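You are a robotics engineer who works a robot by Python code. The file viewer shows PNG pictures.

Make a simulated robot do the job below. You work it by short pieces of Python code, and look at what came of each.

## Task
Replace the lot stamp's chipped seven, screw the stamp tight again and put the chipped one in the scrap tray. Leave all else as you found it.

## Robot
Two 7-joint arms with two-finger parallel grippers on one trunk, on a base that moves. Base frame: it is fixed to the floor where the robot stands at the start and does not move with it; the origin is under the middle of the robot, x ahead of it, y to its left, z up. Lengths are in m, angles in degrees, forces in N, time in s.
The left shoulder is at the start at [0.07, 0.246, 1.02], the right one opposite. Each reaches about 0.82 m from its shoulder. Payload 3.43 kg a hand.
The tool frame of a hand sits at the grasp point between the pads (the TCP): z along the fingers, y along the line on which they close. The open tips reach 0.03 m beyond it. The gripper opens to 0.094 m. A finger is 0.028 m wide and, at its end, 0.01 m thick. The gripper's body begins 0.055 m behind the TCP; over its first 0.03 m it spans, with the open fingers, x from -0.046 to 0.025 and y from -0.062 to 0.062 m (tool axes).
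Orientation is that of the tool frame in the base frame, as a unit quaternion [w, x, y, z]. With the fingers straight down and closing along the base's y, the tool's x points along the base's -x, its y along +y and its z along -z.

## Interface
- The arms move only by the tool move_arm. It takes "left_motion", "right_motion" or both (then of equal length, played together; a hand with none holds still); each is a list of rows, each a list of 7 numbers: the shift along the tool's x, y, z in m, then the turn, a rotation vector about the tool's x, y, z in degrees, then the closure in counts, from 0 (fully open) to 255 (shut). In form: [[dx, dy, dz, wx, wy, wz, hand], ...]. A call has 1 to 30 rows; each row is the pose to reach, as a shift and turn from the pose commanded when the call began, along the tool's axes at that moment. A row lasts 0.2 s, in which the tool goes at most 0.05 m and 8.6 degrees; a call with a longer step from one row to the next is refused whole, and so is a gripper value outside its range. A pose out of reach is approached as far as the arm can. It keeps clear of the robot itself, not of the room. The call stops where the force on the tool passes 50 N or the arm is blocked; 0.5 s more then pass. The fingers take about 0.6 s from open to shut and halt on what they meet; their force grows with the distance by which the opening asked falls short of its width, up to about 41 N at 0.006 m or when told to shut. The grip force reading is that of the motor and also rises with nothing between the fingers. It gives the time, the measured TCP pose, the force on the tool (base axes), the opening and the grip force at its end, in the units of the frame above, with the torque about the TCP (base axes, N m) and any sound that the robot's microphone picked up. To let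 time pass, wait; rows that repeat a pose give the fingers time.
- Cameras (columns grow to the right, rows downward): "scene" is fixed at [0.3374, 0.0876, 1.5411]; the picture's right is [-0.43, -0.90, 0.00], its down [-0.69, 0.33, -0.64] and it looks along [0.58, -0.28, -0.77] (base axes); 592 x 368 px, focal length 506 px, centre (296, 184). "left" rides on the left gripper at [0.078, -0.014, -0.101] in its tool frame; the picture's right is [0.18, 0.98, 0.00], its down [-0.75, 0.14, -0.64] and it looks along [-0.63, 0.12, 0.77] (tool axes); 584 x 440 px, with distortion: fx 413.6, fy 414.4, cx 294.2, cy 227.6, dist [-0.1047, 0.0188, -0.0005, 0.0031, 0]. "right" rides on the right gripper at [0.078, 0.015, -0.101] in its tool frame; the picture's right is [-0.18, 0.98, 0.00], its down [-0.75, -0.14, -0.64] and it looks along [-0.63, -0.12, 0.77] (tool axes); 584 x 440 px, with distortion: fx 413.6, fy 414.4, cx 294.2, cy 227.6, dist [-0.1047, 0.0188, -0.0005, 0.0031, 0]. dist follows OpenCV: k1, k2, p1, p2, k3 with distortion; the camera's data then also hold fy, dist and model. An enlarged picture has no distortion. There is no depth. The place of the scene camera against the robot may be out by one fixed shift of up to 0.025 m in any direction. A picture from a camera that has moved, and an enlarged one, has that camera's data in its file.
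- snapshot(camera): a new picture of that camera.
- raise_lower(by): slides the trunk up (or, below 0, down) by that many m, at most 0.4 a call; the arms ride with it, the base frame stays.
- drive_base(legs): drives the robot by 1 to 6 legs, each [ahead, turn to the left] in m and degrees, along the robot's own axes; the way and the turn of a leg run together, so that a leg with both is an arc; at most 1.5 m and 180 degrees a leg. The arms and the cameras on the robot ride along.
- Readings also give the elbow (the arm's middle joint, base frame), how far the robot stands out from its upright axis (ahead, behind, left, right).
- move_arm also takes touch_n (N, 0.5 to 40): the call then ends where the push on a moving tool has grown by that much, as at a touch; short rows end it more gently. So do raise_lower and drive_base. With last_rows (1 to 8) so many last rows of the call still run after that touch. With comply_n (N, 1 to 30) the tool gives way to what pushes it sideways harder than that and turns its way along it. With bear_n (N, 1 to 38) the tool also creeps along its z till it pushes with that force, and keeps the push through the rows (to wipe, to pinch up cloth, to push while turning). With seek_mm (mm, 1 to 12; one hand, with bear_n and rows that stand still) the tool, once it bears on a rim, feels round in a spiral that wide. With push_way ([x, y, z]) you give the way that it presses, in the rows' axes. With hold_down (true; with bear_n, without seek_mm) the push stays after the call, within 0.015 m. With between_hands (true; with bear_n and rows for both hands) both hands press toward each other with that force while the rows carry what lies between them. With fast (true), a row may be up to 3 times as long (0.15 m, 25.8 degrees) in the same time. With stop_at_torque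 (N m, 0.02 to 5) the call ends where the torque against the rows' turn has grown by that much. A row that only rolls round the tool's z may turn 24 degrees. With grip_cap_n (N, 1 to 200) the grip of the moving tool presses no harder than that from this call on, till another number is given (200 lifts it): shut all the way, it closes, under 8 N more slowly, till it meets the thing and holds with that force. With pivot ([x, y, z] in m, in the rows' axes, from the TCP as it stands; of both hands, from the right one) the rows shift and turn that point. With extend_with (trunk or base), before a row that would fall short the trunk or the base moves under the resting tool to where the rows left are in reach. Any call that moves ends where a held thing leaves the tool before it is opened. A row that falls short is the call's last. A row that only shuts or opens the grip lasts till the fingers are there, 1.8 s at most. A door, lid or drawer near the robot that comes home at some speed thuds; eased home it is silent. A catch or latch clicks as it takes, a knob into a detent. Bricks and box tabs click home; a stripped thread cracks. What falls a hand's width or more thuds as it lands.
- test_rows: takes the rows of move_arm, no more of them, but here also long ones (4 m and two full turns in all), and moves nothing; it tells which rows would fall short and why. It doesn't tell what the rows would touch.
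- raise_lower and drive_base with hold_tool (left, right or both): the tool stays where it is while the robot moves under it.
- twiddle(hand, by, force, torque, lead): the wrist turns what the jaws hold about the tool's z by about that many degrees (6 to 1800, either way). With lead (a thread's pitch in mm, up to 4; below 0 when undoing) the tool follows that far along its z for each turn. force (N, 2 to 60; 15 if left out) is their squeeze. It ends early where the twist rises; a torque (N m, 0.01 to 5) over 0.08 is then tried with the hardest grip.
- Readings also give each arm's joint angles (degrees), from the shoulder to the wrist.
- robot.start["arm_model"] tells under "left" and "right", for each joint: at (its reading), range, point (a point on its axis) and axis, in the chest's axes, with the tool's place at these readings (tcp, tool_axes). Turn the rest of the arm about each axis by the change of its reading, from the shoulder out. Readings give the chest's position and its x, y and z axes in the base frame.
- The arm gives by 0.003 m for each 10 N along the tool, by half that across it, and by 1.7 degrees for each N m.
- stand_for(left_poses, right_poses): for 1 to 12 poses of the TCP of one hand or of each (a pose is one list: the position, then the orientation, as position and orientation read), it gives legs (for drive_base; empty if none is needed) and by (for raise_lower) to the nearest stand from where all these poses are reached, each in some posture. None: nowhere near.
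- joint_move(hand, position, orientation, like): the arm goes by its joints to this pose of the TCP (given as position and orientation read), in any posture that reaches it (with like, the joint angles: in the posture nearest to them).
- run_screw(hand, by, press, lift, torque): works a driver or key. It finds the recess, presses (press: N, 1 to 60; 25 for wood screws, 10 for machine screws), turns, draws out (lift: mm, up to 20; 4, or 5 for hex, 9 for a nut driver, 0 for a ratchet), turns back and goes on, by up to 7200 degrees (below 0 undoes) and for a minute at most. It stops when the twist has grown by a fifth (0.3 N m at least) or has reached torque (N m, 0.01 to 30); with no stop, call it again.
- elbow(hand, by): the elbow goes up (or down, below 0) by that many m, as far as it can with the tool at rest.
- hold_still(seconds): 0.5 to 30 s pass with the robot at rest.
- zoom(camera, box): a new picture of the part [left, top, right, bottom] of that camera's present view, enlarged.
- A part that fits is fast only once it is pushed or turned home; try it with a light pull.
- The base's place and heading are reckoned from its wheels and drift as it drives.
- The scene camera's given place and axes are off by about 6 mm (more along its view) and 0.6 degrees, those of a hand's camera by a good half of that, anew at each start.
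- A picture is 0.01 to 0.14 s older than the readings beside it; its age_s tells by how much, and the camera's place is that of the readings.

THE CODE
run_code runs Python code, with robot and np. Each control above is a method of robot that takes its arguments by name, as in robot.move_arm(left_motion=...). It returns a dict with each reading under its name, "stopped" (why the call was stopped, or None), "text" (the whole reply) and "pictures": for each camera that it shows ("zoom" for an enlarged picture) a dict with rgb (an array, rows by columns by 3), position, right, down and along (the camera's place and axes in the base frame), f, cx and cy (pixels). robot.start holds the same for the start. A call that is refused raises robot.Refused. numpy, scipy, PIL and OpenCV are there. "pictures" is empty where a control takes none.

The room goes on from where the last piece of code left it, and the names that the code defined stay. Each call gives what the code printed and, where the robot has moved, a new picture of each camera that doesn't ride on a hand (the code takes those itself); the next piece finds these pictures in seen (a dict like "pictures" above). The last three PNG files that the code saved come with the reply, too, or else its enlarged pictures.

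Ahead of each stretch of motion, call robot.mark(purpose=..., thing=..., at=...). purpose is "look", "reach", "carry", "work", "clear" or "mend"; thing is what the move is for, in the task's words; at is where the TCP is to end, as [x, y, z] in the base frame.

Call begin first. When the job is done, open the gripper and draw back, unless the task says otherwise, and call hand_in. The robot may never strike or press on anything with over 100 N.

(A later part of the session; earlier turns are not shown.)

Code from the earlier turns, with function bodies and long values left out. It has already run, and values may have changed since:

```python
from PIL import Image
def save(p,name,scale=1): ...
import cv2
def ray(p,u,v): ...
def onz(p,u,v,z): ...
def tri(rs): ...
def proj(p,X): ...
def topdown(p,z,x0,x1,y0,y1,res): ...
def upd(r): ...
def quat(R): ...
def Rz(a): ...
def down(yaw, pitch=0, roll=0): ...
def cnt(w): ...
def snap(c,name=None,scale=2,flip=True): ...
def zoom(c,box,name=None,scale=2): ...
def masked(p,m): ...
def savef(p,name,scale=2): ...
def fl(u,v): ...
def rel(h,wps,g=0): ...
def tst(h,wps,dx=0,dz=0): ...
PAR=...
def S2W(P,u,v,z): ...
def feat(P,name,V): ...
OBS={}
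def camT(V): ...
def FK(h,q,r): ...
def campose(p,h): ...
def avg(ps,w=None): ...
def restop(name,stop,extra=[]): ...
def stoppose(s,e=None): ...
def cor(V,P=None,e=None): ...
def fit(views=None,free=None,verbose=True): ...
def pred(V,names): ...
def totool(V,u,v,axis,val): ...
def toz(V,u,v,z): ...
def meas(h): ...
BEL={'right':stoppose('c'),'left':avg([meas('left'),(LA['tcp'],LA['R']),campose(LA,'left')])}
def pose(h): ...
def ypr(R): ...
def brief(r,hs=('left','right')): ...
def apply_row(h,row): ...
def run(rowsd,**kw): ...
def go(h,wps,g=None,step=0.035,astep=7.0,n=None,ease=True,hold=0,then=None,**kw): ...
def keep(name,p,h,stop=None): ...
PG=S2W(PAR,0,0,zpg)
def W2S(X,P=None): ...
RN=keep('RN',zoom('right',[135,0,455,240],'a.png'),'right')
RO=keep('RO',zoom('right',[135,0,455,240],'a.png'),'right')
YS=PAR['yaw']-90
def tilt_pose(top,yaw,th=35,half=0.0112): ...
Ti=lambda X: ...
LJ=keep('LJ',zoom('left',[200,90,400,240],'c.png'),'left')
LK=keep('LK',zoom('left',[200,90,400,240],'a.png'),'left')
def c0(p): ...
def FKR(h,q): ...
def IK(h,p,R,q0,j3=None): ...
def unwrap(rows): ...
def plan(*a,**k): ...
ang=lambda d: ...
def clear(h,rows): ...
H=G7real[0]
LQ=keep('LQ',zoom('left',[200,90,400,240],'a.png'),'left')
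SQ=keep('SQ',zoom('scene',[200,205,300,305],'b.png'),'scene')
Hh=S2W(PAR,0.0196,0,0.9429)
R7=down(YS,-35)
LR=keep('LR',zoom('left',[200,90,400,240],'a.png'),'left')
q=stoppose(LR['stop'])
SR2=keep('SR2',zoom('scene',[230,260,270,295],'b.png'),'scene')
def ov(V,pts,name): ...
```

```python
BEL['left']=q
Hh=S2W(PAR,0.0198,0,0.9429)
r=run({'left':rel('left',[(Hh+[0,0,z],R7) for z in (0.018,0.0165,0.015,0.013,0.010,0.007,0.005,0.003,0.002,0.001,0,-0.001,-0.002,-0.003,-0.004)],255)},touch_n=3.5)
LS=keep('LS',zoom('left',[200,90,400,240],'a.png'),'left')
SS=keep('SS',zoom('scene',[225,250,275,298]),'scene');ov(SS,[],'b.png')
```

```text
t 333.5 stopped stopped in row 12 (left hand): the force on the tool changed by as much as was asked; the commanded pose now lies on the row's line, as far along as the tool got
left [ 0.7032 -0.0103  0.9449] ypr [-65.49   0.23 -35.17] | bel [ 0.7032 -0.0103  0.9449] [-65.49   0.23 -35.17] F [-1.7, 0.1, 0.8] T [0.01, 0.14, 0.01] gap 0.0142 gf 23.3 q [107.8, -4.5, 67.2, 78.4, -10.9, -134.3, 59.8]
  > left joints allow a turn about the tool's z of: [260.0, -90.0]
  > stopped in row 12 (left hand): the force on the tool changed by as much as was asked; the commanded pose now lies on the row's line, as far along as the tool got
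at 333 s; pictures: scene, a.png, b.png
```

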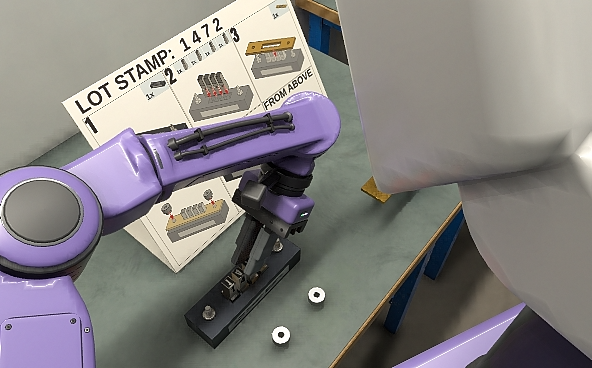

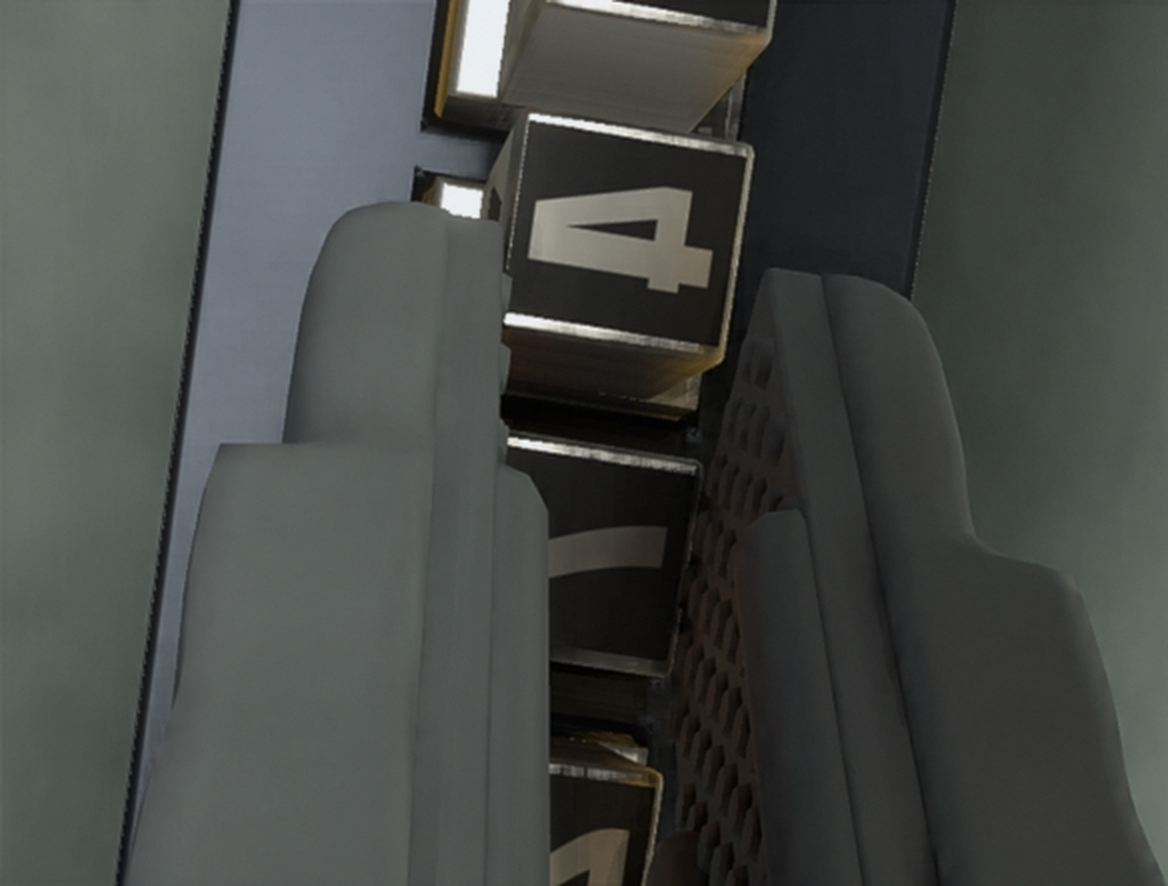

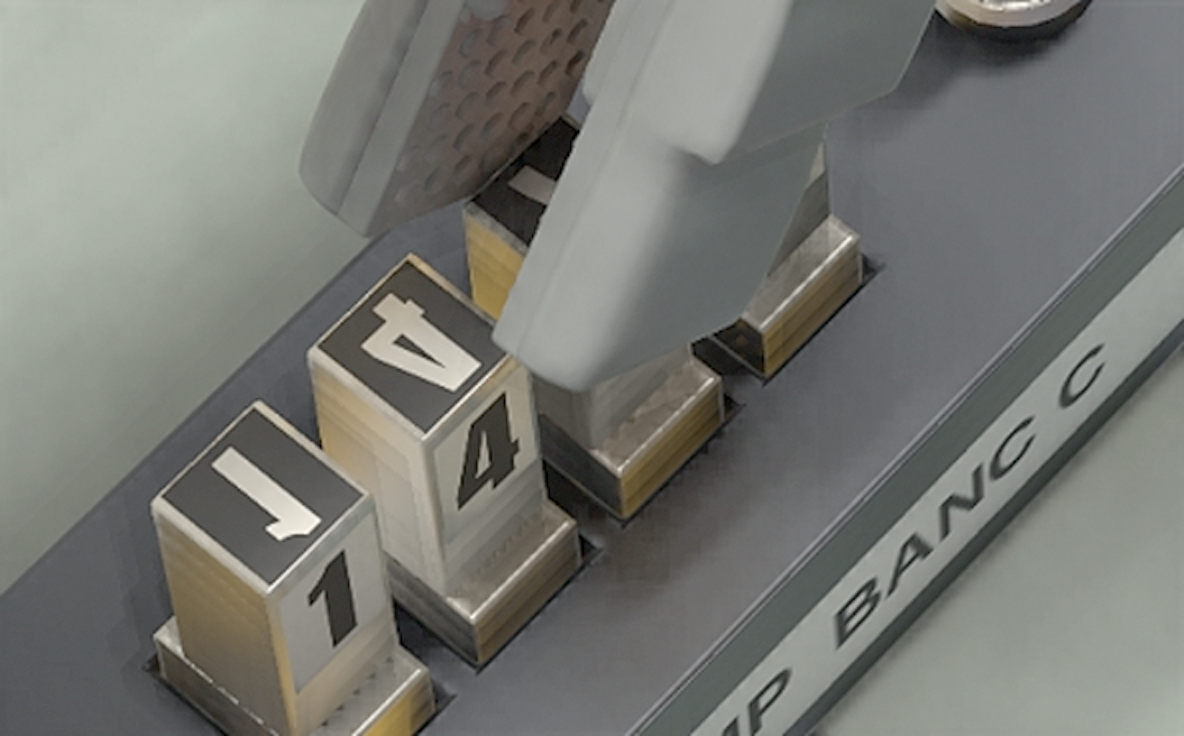

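```python
BEL['left']=(Hh+[0,0,0.0005],R7)
robot.mark(purpose='clear',thing='spare seven',at=[0.66,0.28,1.02])
o=cnt(0.03)
rows=[[0,0,0,0,0,0,o]]+rel('left',[(Hh+[0,0,z],R7) for z in (0.006,0.02,0.04)],o)
r=run({'left':rows})
LT=keep('LT',zoom('left',[160,50,440,260],'a.png'),'left')
SS=keep('SS',zoom('scene',[210,235,285,305],'b.png'),'scene')
```

```text
t 335.0 stopped None
left [ 0.7036 -0.0091  0.9845] ypr [-65.49   0.23 -35.17] | bel [ 0.7033 -0.0084  0.9829] [-65.17   0.   -35.  ] F [0.4, 0.1, 0.3] T [-0.04, 0.0, 0.0] gap 0.0304 gf 0.1 q [114.3, -4.6, 66.6, 78.5, -3.8, -136.7, 59.4]
  > left joints allow a turn about the tool's z of: [260.0, -80.0]
at 335 s; pictures: scene, a.png, b.png
```

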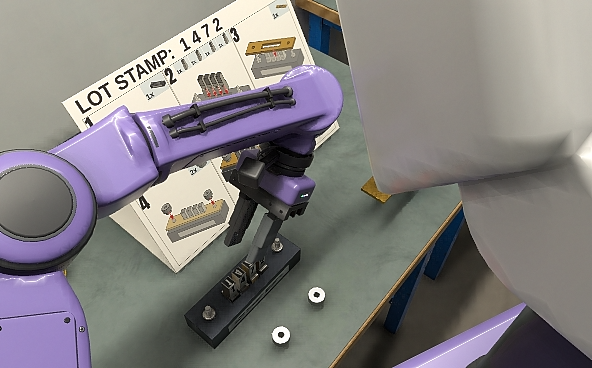

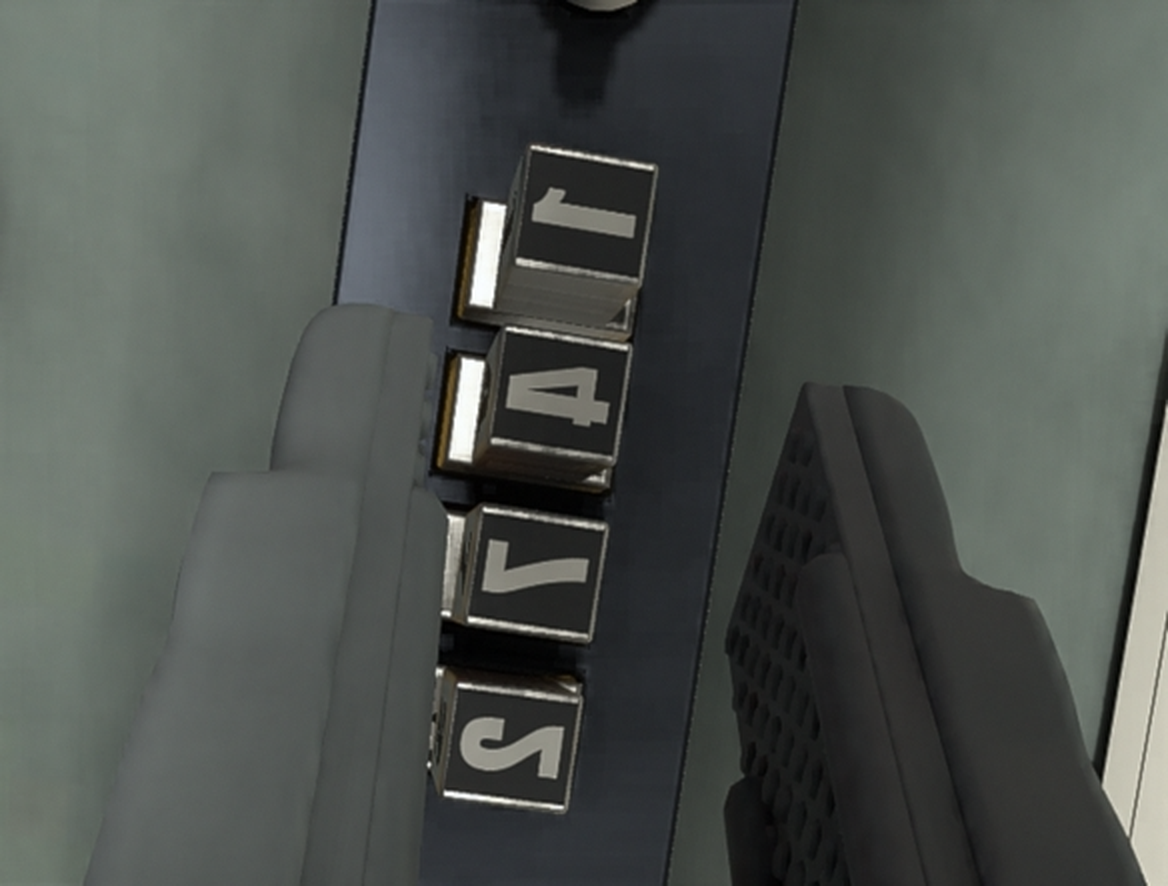

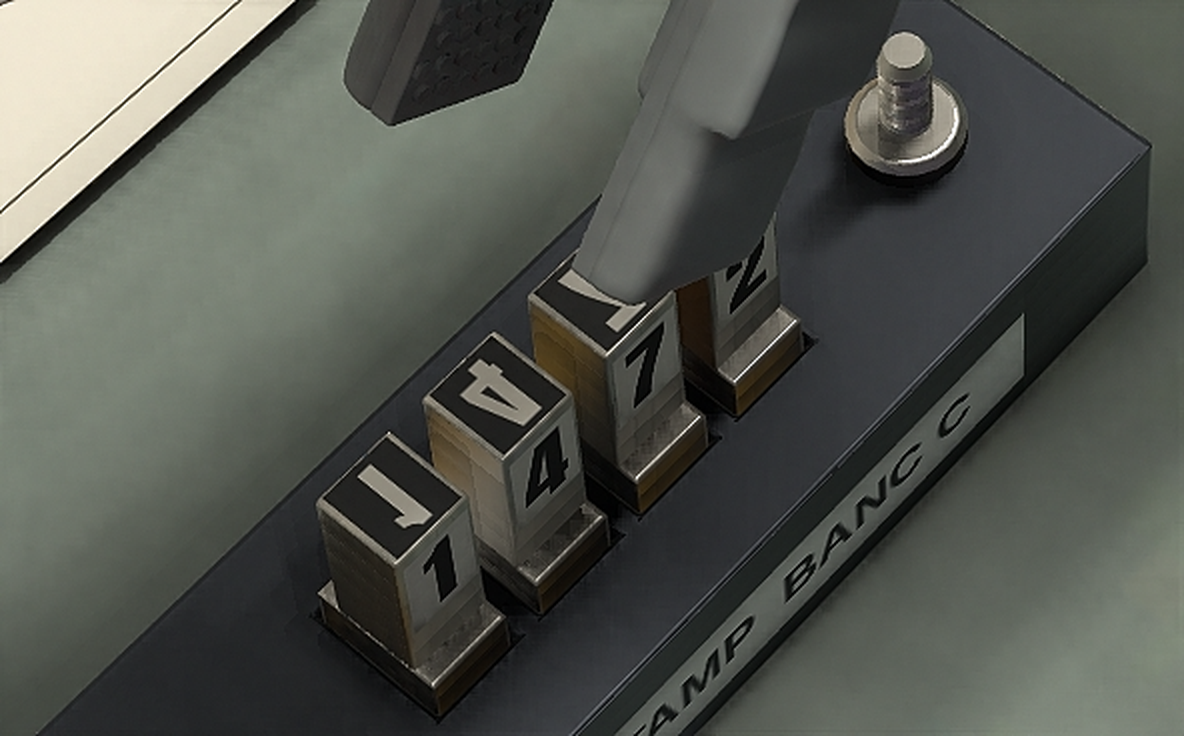

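```python
LPK=np.array([0.66,0.29,1.02])
wl=[(Hh+[-0.02,0.04,0.075],down(-68,-30)),(LPK,down(-92,14))]
HP=PG+[0,0,0.043]
wr=[(S2W(PAR,0.06,-0.015,0.968),down(YS)),(HP,down(-65.18))]
rl=plan('left',wl,n=13,g=0);rl+=[rl[-1]]*4
rr_=[[0,0,0,0,0,0,255]]*3+plan('right',wr,n=14)
t=robot.test_rows(left_motion=rl,right_motion=rr_)['text'];print(t,clear('left',rl).min())
if t.startswith('every'):
    robot.mark(purpose='carry',thing='clamp plate',at=list(PG))
    r=run({'left':rl,'right':rr_})
    RP=keep('RP',zoom('right',[135,0,455,240],'a.png'),'right')
    LU0=keep('LU0',snap('left'),'left');savef(LU0,'c.png')
    zoom('scene',[160,200,330,360],'b.png')
```

```text
every row is in reach 0.124
t 339.0 stopped None
left [0.6615 0.29   1.0203] ypr [-91.91   0.4   14.12] | bel [0.66 0.29 1.02] [-92.   0.  14.] F [0.9, 0.9, 0.2] T [0.0, -0.01, 0.0] gap 0.0942 gf 0.0 q [99.5, 88.6, 96.9, 129.6, -31.4, -113.6, -10.9]
right [0.6967 0.0106 0.9585] ypr [-65.35  -0.28  -0.23] | bel [0.695  0.0094 0.9594] [-65.18   0.    -0.  ] F [0.2, -0.1, -4.0] T [-0.01, 0.04, 0.02] gap 0.0438 gf 21.9 q [116.9, 16.8, 69.9, 106.6, 87.6, 86.2, -58.2]
  > left joints allow a turn about the tool's z of: [160.0, -180.0]
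  > right joints allow a turn about the tool's z of: [230.0, -110.0]
at 339 s; pictures: scene, a.png, c.png, b.png
```

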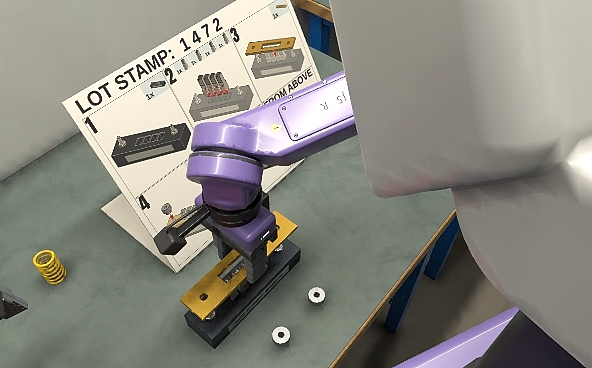

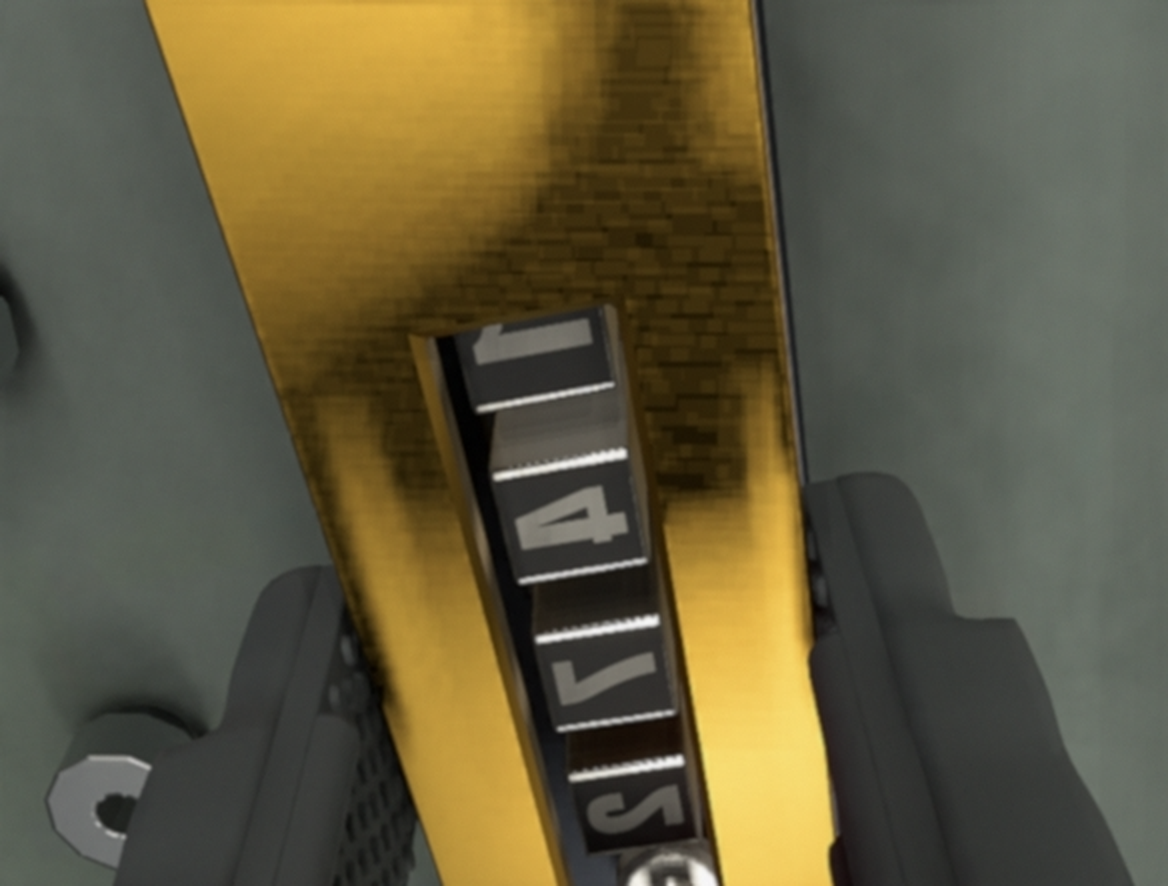

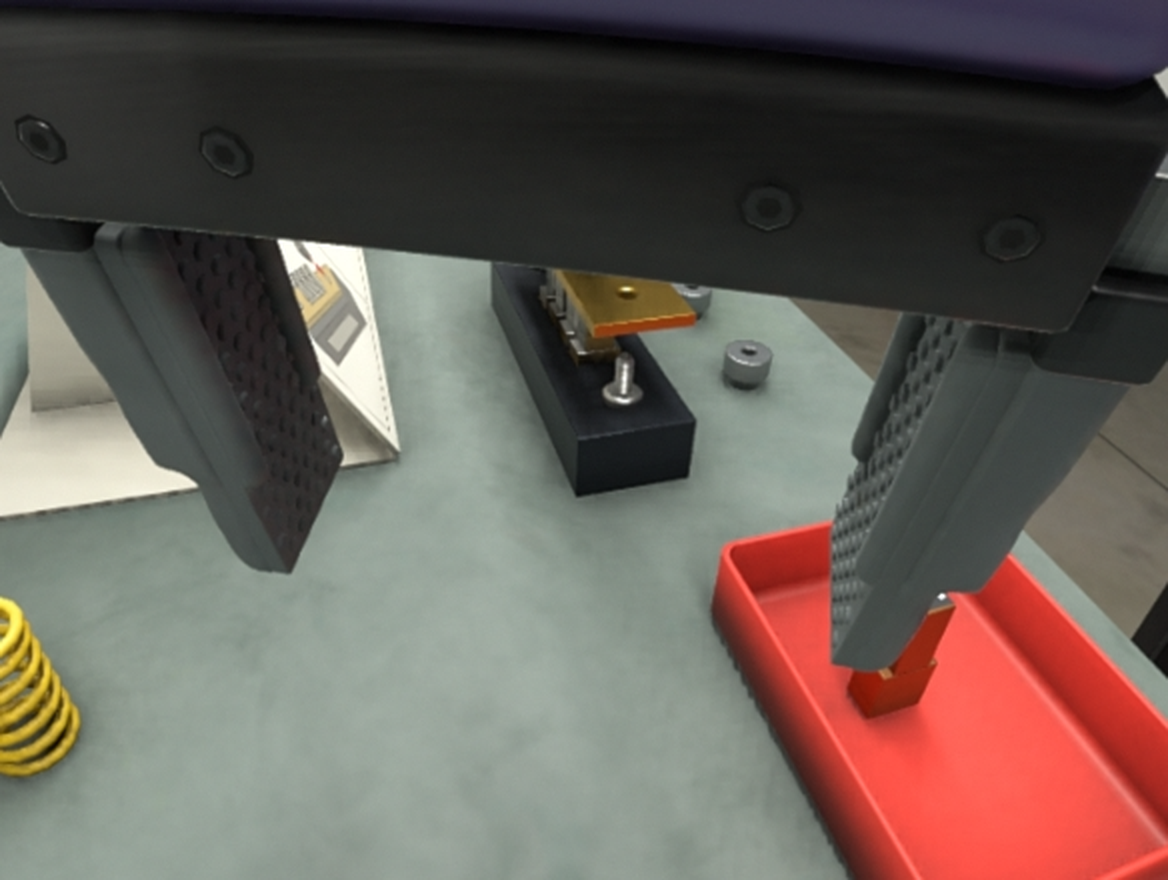

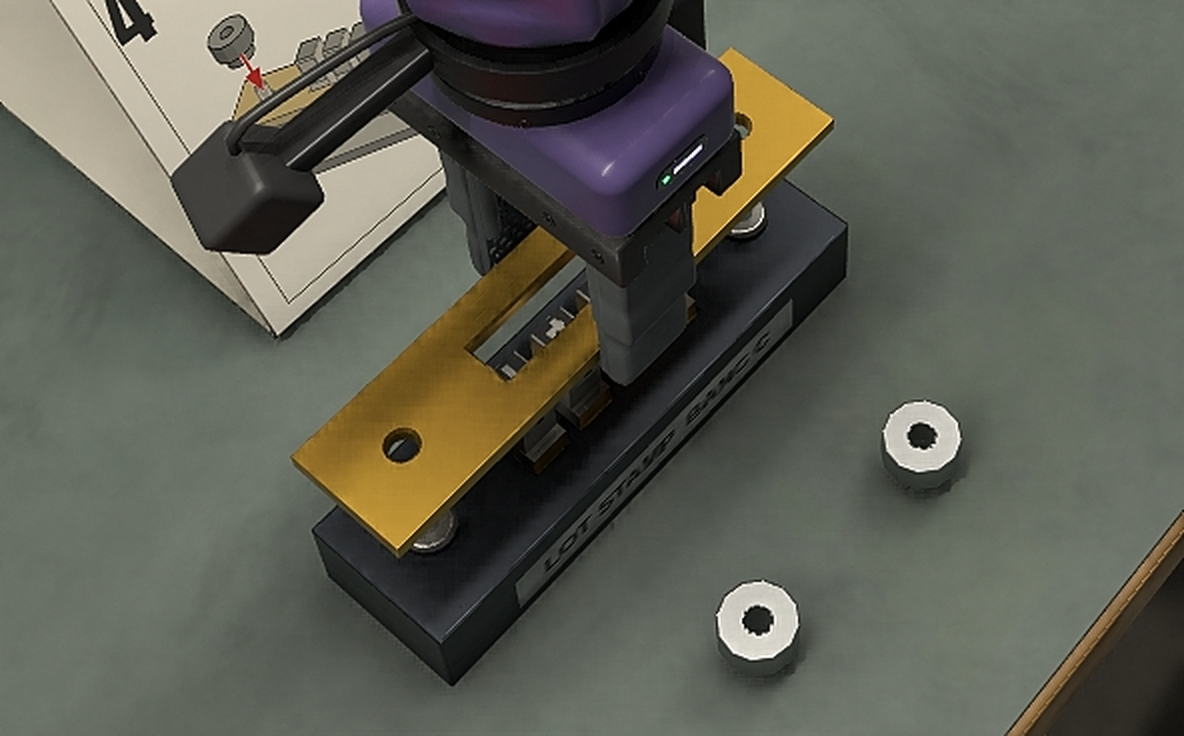

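```python
OBS['RO']=dict(t1_FR=(475,402),t1_BR=(614,376),t4_FL=(489,464),t4_BL=(626,439),t4_FR=(517,576),t4_BR=(648,555),t2_FL=(566,767),t2_BL=(682,749))
OBS['RP']=dict(t1_FR=(476,413),t1_BR=(615,387),t4_FL=(491,475),t4_BL=(627,450),t4_FR=(518,586),t4_BR=(649,564),t2_FL=(569,775),t2_BL=(684,757))
fit(['RN','RO','RP'],[])
for V in (RN,RO,RP): q=stoppose(V['stop']);print(W2S(q[0]),ypr(q[1]))
qn=stoppose(RN['stop']);qo=stoppose(RO['stop']);BEL['right']=stoppose(RP['stop'])
xy=(qn[0]+qo[0])/2;Rp=qn[1]
hole=W2S(toz(keep('tmpS',zoom('scene',[160,200,330,360]),'scene'),402,445,PAR['zp']+0.043));print('hole',hole,-PAR['nd'])
rows=rel('right',[([xy[0],xy[1],qn[0][2]+z],Rp) for z in (0.039,0.035,0.032,0.030,0.028,0.026,0.022,0.019,0.017,0.015,0.013,0.010,0.007,0.004,0.002,0.001,0,-0.001,-0.002,-0.003)],255)
r=run({'right':rows},touch_n=5)
RQ=keep('RQ',zoom('right',[135,0,455,240],'a.png'),'right')
zoom('scene',[160,200,330,360],'b.png');savef(zoom('left',[215,200,365,315]),'c.png')
```

```text
RN rms 0.96 []
RO rms 0.79 []
RP rms 0.99 []
{'r280.2': [0.5, 0.8, -0.9, 0.2, -0.1, -0.4], 'r282.7': [1.0, -0.3, -0.7, 0.1, -0.1, -0.5], 'r339.0': [1.0, 0.2, -1.0, 0.1, -0.1, -1.2]}
[0.0005 0.0009 0.9154] [-65.3   -0.19  -0.13]
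[0.0013 0.0011 0.9587] [-65.36  -0.19  -0.08]
[0.0002 0.0011 0.9584] [-65.42  -0.16  -0.11]
hole [-0.0724  0.002   0.9393] -0.07185570255991316
t 343.5 stopped stopped in row 20 (right hand): the force on the tool changed by as much as was asked; the commanded pose now lies on the row's line, as far along as the tool got
right [0.6966 0.008  0.9156] ypr [-65.35  -0.28  -0.23] | bel [0.6966 0.008  0.9156] [-65.35  -0.28  -0.23] F [-1.1, 0.3, -2.4] T [-0.04, -0.05, 0.05] gap 0.0438 gf 21.8 q [112.6, 16.0, 67.0, 107.1, 84.3, 81.5, -54.7]
  > right joints allow a turn about the tool's z of: [230.0, -110.0]
  > stopped in row 20 (right hand): the force on the tool changed by as much as was asked; the commanded pose now lies on the row's line, as far along as the tool got
at 344 s; pictures: scene, a.png, b.png, c.png
```

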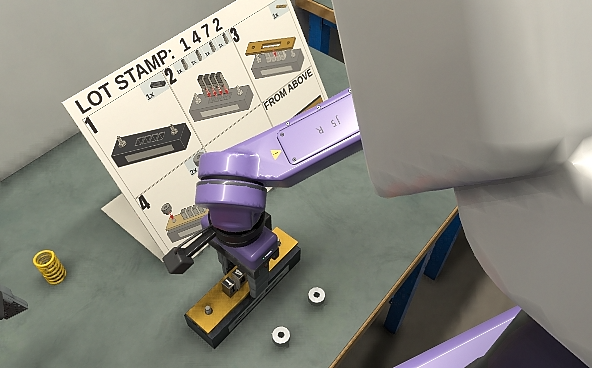

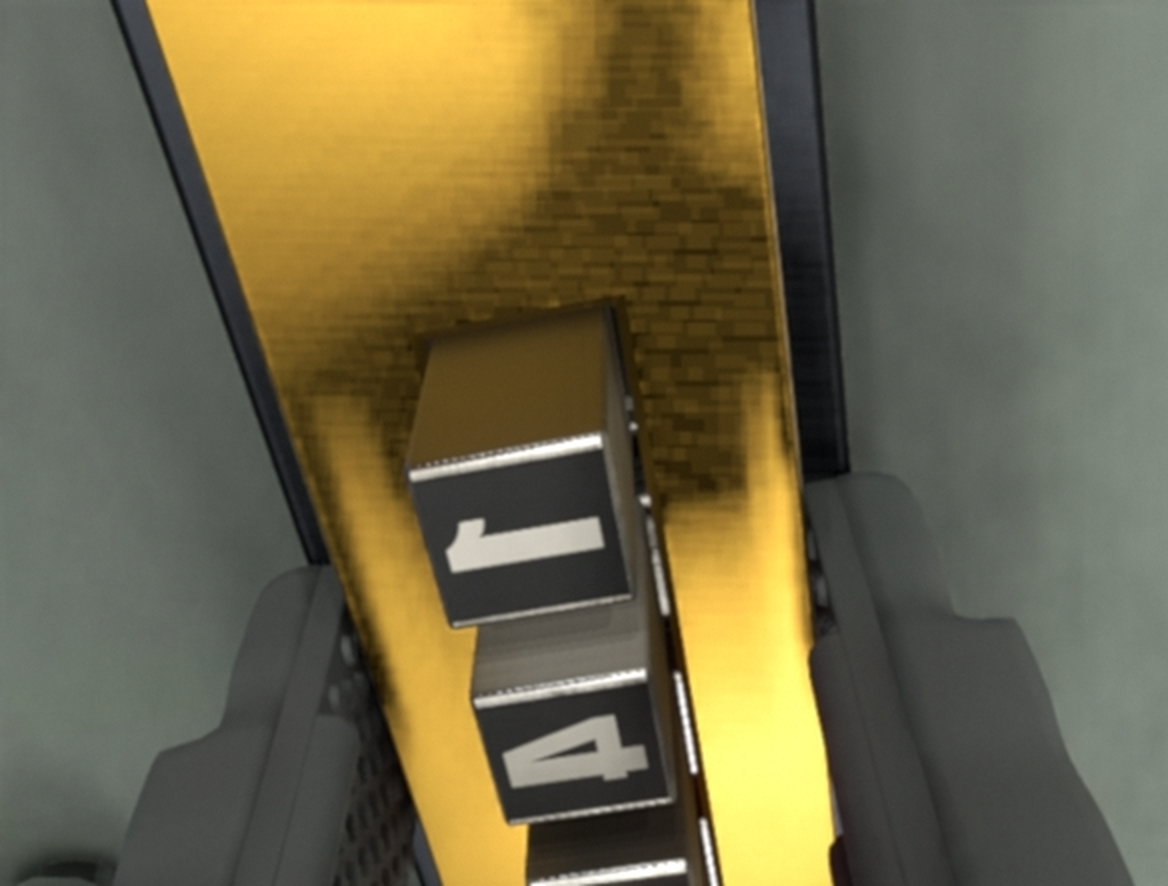

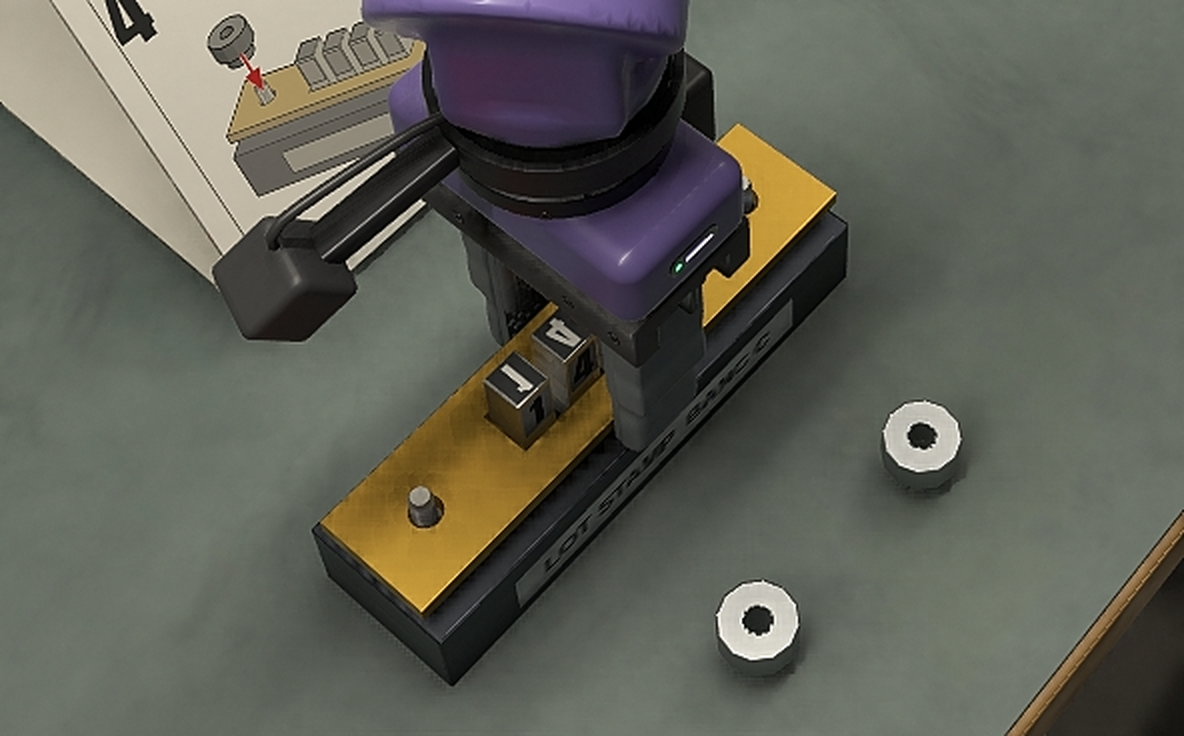

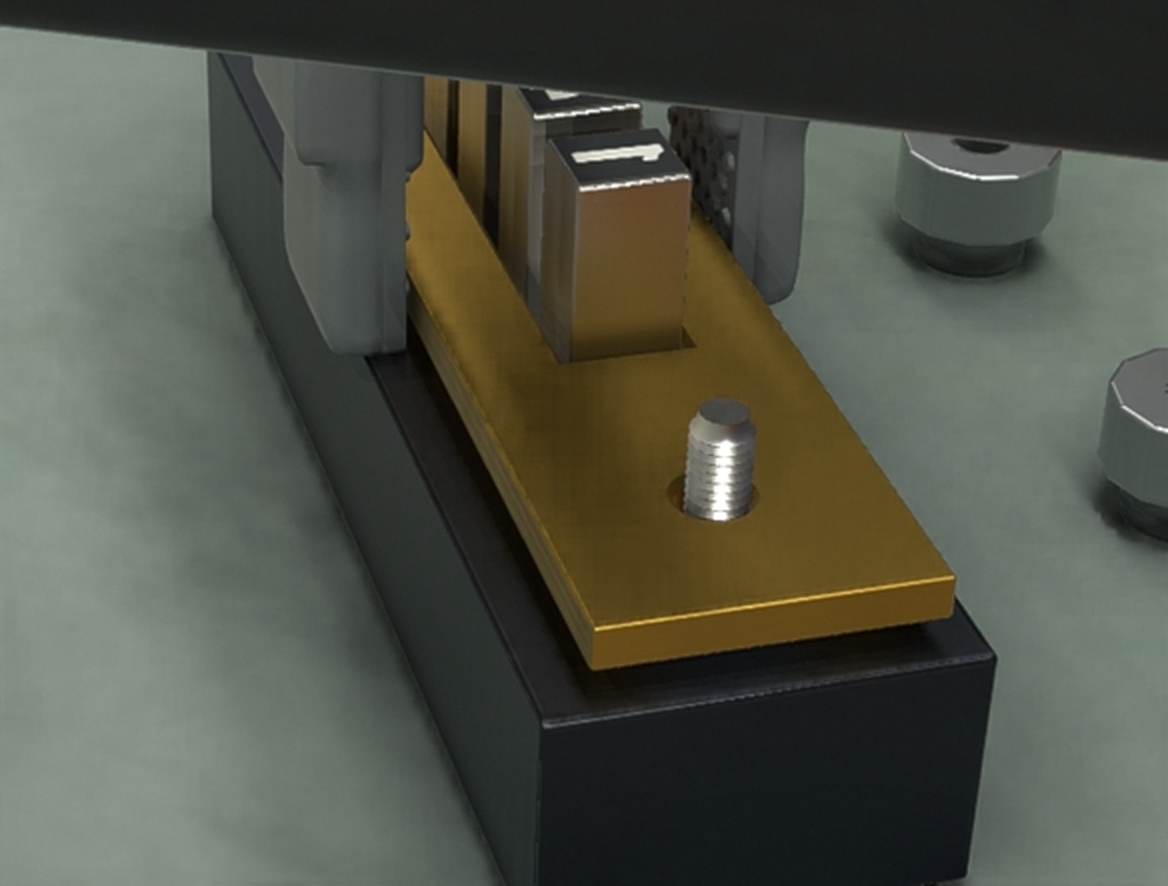

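```python
OBS['RQ']=dict(t1_FL=(407,472),t1_BL=(604,435),t1_FR=(452,629),t1_BR=(632,598),t4_FL=(473,701),t4_BL=(647,672),t4_FR=(507,827),t4_BR=(673,802))
fit(['RQ'],[]);BEL['right']=stoppose(RQ['stop']);p=BEL['right'][0].copy();print(W2S(p))
robot.mark(purpose='clear',thing='clamp plate',at=list(p+[0,0,0.045]))
r=run({'right':[[0,0,0,0,0,0,cnt(0.058)]]})
NLp=feat(PAR,'tab_L',None)+[0,0,0.016]
robot.mark(purpose='reach',thing='left thumb nut',at=list(NLp))
wps=[(p+[0,0,0.02],None),(p+[0,0,0.048],None),((p+NLp)/2*[1,1,0]+[-0.01,0,0.968],down(-38)),(NLp+[0,0,0.035],down(-15))]
rows=plan('right',wps,step=0.022)
for i,row in enumerate(rows): row[6]=cnt(0.058) if i<4 else cnt(0.04)
r=run({'right':rows})
RR=keep('RR',zoom('right',[185,60,425,240],'a.png'),'right');print(pred(RR,['tab_L']))
zoom('scene',[175,222,310,352],'b.png');
```

```text
RQ rms 1.11 []
{'r343.5': [-1.0, 0.3, -0.8, 0.4, -0.1, -0.0]}
[0.0014 0.0002 0.9152]
t 344.2 stopped None
right [0.6967 0.0076 0.9156] ypr [-65.35  -0.28  -0.23] | bel [0.6958 0.0084 0.9152] [-65.33  -0.28  -0.27] F [0.8, 0.2, -0.1] T [0.02, -0.02, -0.02] gap 0.0577 gf 0.1 q [112.6, 16.0, 66.9, 107.1, 84.3, 81.5, -54.7]
  > left_mean force: [0.07, -0.04, -0.07]
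  > right_mean force: [0.21, 0.25, -0.78]
  > right joints allow a turn about the tool's z of: [230.0, -110.0]
t 346.9 stopped None
right [ 0.6027 -0.0052  0.9222] ypr [-14.7   -0.1    0.13] | bel [ 0.6028 -0.0061  0.9217] [-15.   0.  -0.] F [-0.1, -0.6, 0.0] T [-0.04, -0.01, 0.0] gap 0.0399 gf 0.0 q [116.7, 19.2, 69.4, 125.7, 82.5, 79.3, -89.0]
  > right joints allow a turn about the tool's z of: [310.0, -80.0]
{'tab_L': [551.1, 417.7]}
at 347 s; pictures: scene, a.png, b.png
```

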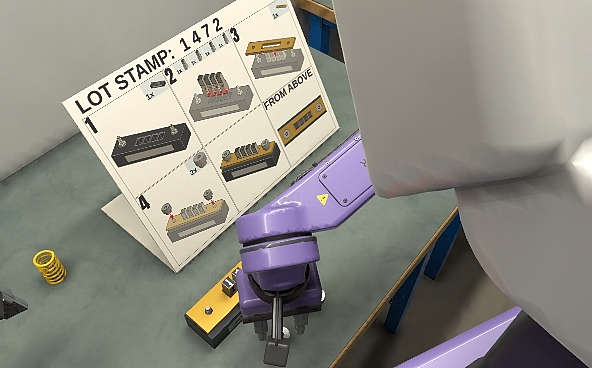

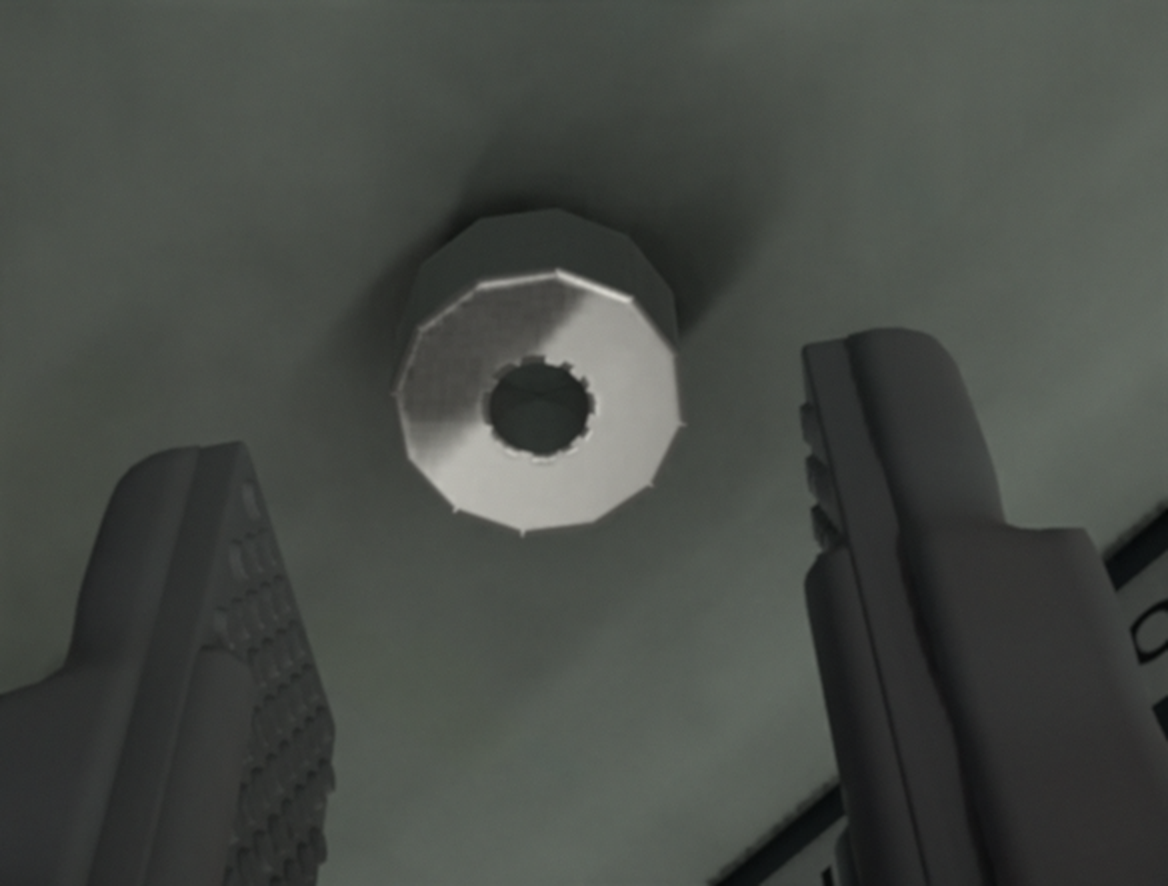

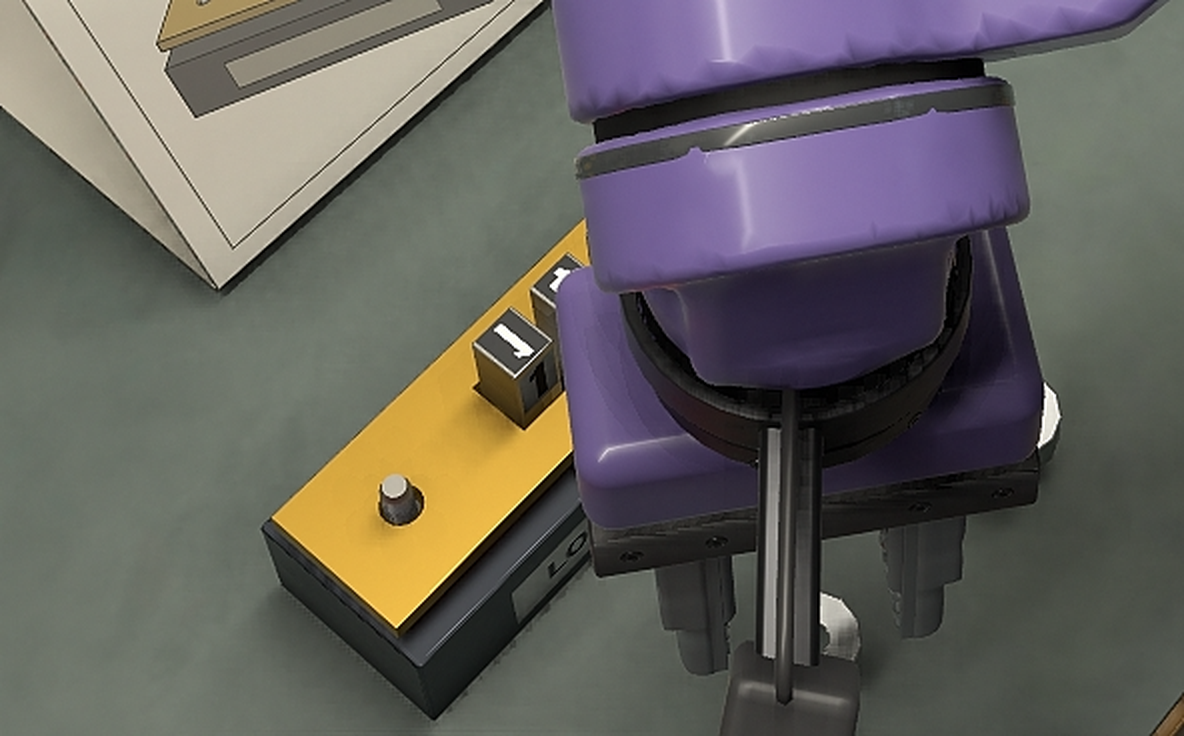

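```python
OBS['RR']=dict(tab_L=(540,409))
fit(['RR'],[]);BEL['right']=stoppose(RR['stop'])
cs=[(558,271),(632,299),(677,356),(683,424),(652,486),(593,523),(522,533),(456,511),(409,459),(395,393),(420,329),(478,285)]
def nutfit(V,cs,z):
    W=np.array([toz(V,*c,z) for c in cs]);c0=W.mean(0)
    return c0,np.degrees(np.angle(np.exp(12j*np.arctan2((W-c0)[:,1],(W-c0)[:,0])).mean()))/12,np.linalg.norm(W-c0,axis=1).mean()
cn,an,rad=nutfit(RR,cs,PAR['z0']+PAR['nh']);print(cn,an,rad,NLp)
yw=an+15-90;yw=yw+30*round((-15-yw)/30);print(yw)
tg=np.array([cn[0],cn[1],NLp[2]])
r=go('right',[(tg+[0,0,0.016],down(yw)),(tg,down(yw))],step=0.012,then=255,grip_cap_n=18)
RS=keep('RS',zoom('right',[185,90,425,270],'b.png'),'right')
nL=feat(PAR,'nut_L',None);nR=feat(PAR,'nut_R',None)
robot.mark(purpose='carry',thing='left thumb nut',at=[nL[0],nL[1],0.938])
hv=np.array([nL[0],nL[1],0.952])
r=go('right',[(tg+[0,0,0.03],None),(tg+[0.005,0.02,0.07],down(-5)),(hv+[-0.008,-0.004,0.012],down(22)),(hv,down(25))],step=0.02)
RT=keep('RT',zoom('right',[165,30,445,240],'a.png'),'right')
print(pred(RT,['st_L','bt_FL','bb_FL','t1_FL','t1_BL','t1_FR']))
LV=keep('LV',zoom('left',[225,215,325,290]),'left');savef(LV,'c.png')
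```

```text
RR rms 0.27 []
{'r346.9': [1.4, 0.8, 0.4, 0.1, -0.2, -0.0]}
[ 0.6027 -0.0062  0.8707] -2.137282190363495 0.0124899866780102 [ 0.6028 -0.0061  0.8867]
-17.137282190363493
t 349.1 stopped None
right [ 0.6022 -0.006   0.8869] ypr [-17.25  -0.23   0.03] | bel [ 0.6027 -0.0062  0.8867] [-17.14   0.    -0.  ] F [0.9, 0.0, 0.6] T [0.02, -0.02, 0.01] gap 0.0254 gf 15.1 q [113.1, 17.5, 65.7, 125.3, 78.2, 75.7, -83.2]
  > right joints allow a turn about the tool's z of: [310.0, -90.0]
t 351.7 stopped None
right [0.665  0.0716 0.9523] ypr [24.82 -0.06 -0.25] | bel [0.6648 0.0748 0.952 ] [25.  0. -0.] F [0.0, 0.8, -0.4] T [-0.03, 0.01, 0.03] gap 0.0254 gf 15.3 q [115.6, 5.4, 72.5, 102.1, 88.7, 85.1, -140.6]
  > right joints allow a turn about the tool's z of: [310.0, -30.0]
{'st_L': [572.5, 528.6], 'bt_FL': [748.9, 123.5], 'bb_FL': [720.2, 30.4], 't1_FL': [184.7, 590.3], 't1_BL': [230.9, 713.9], 't1_FR': [49.1, 612.4]}
at 352 s; pictures: scene, b.png, a.png, c.png
```

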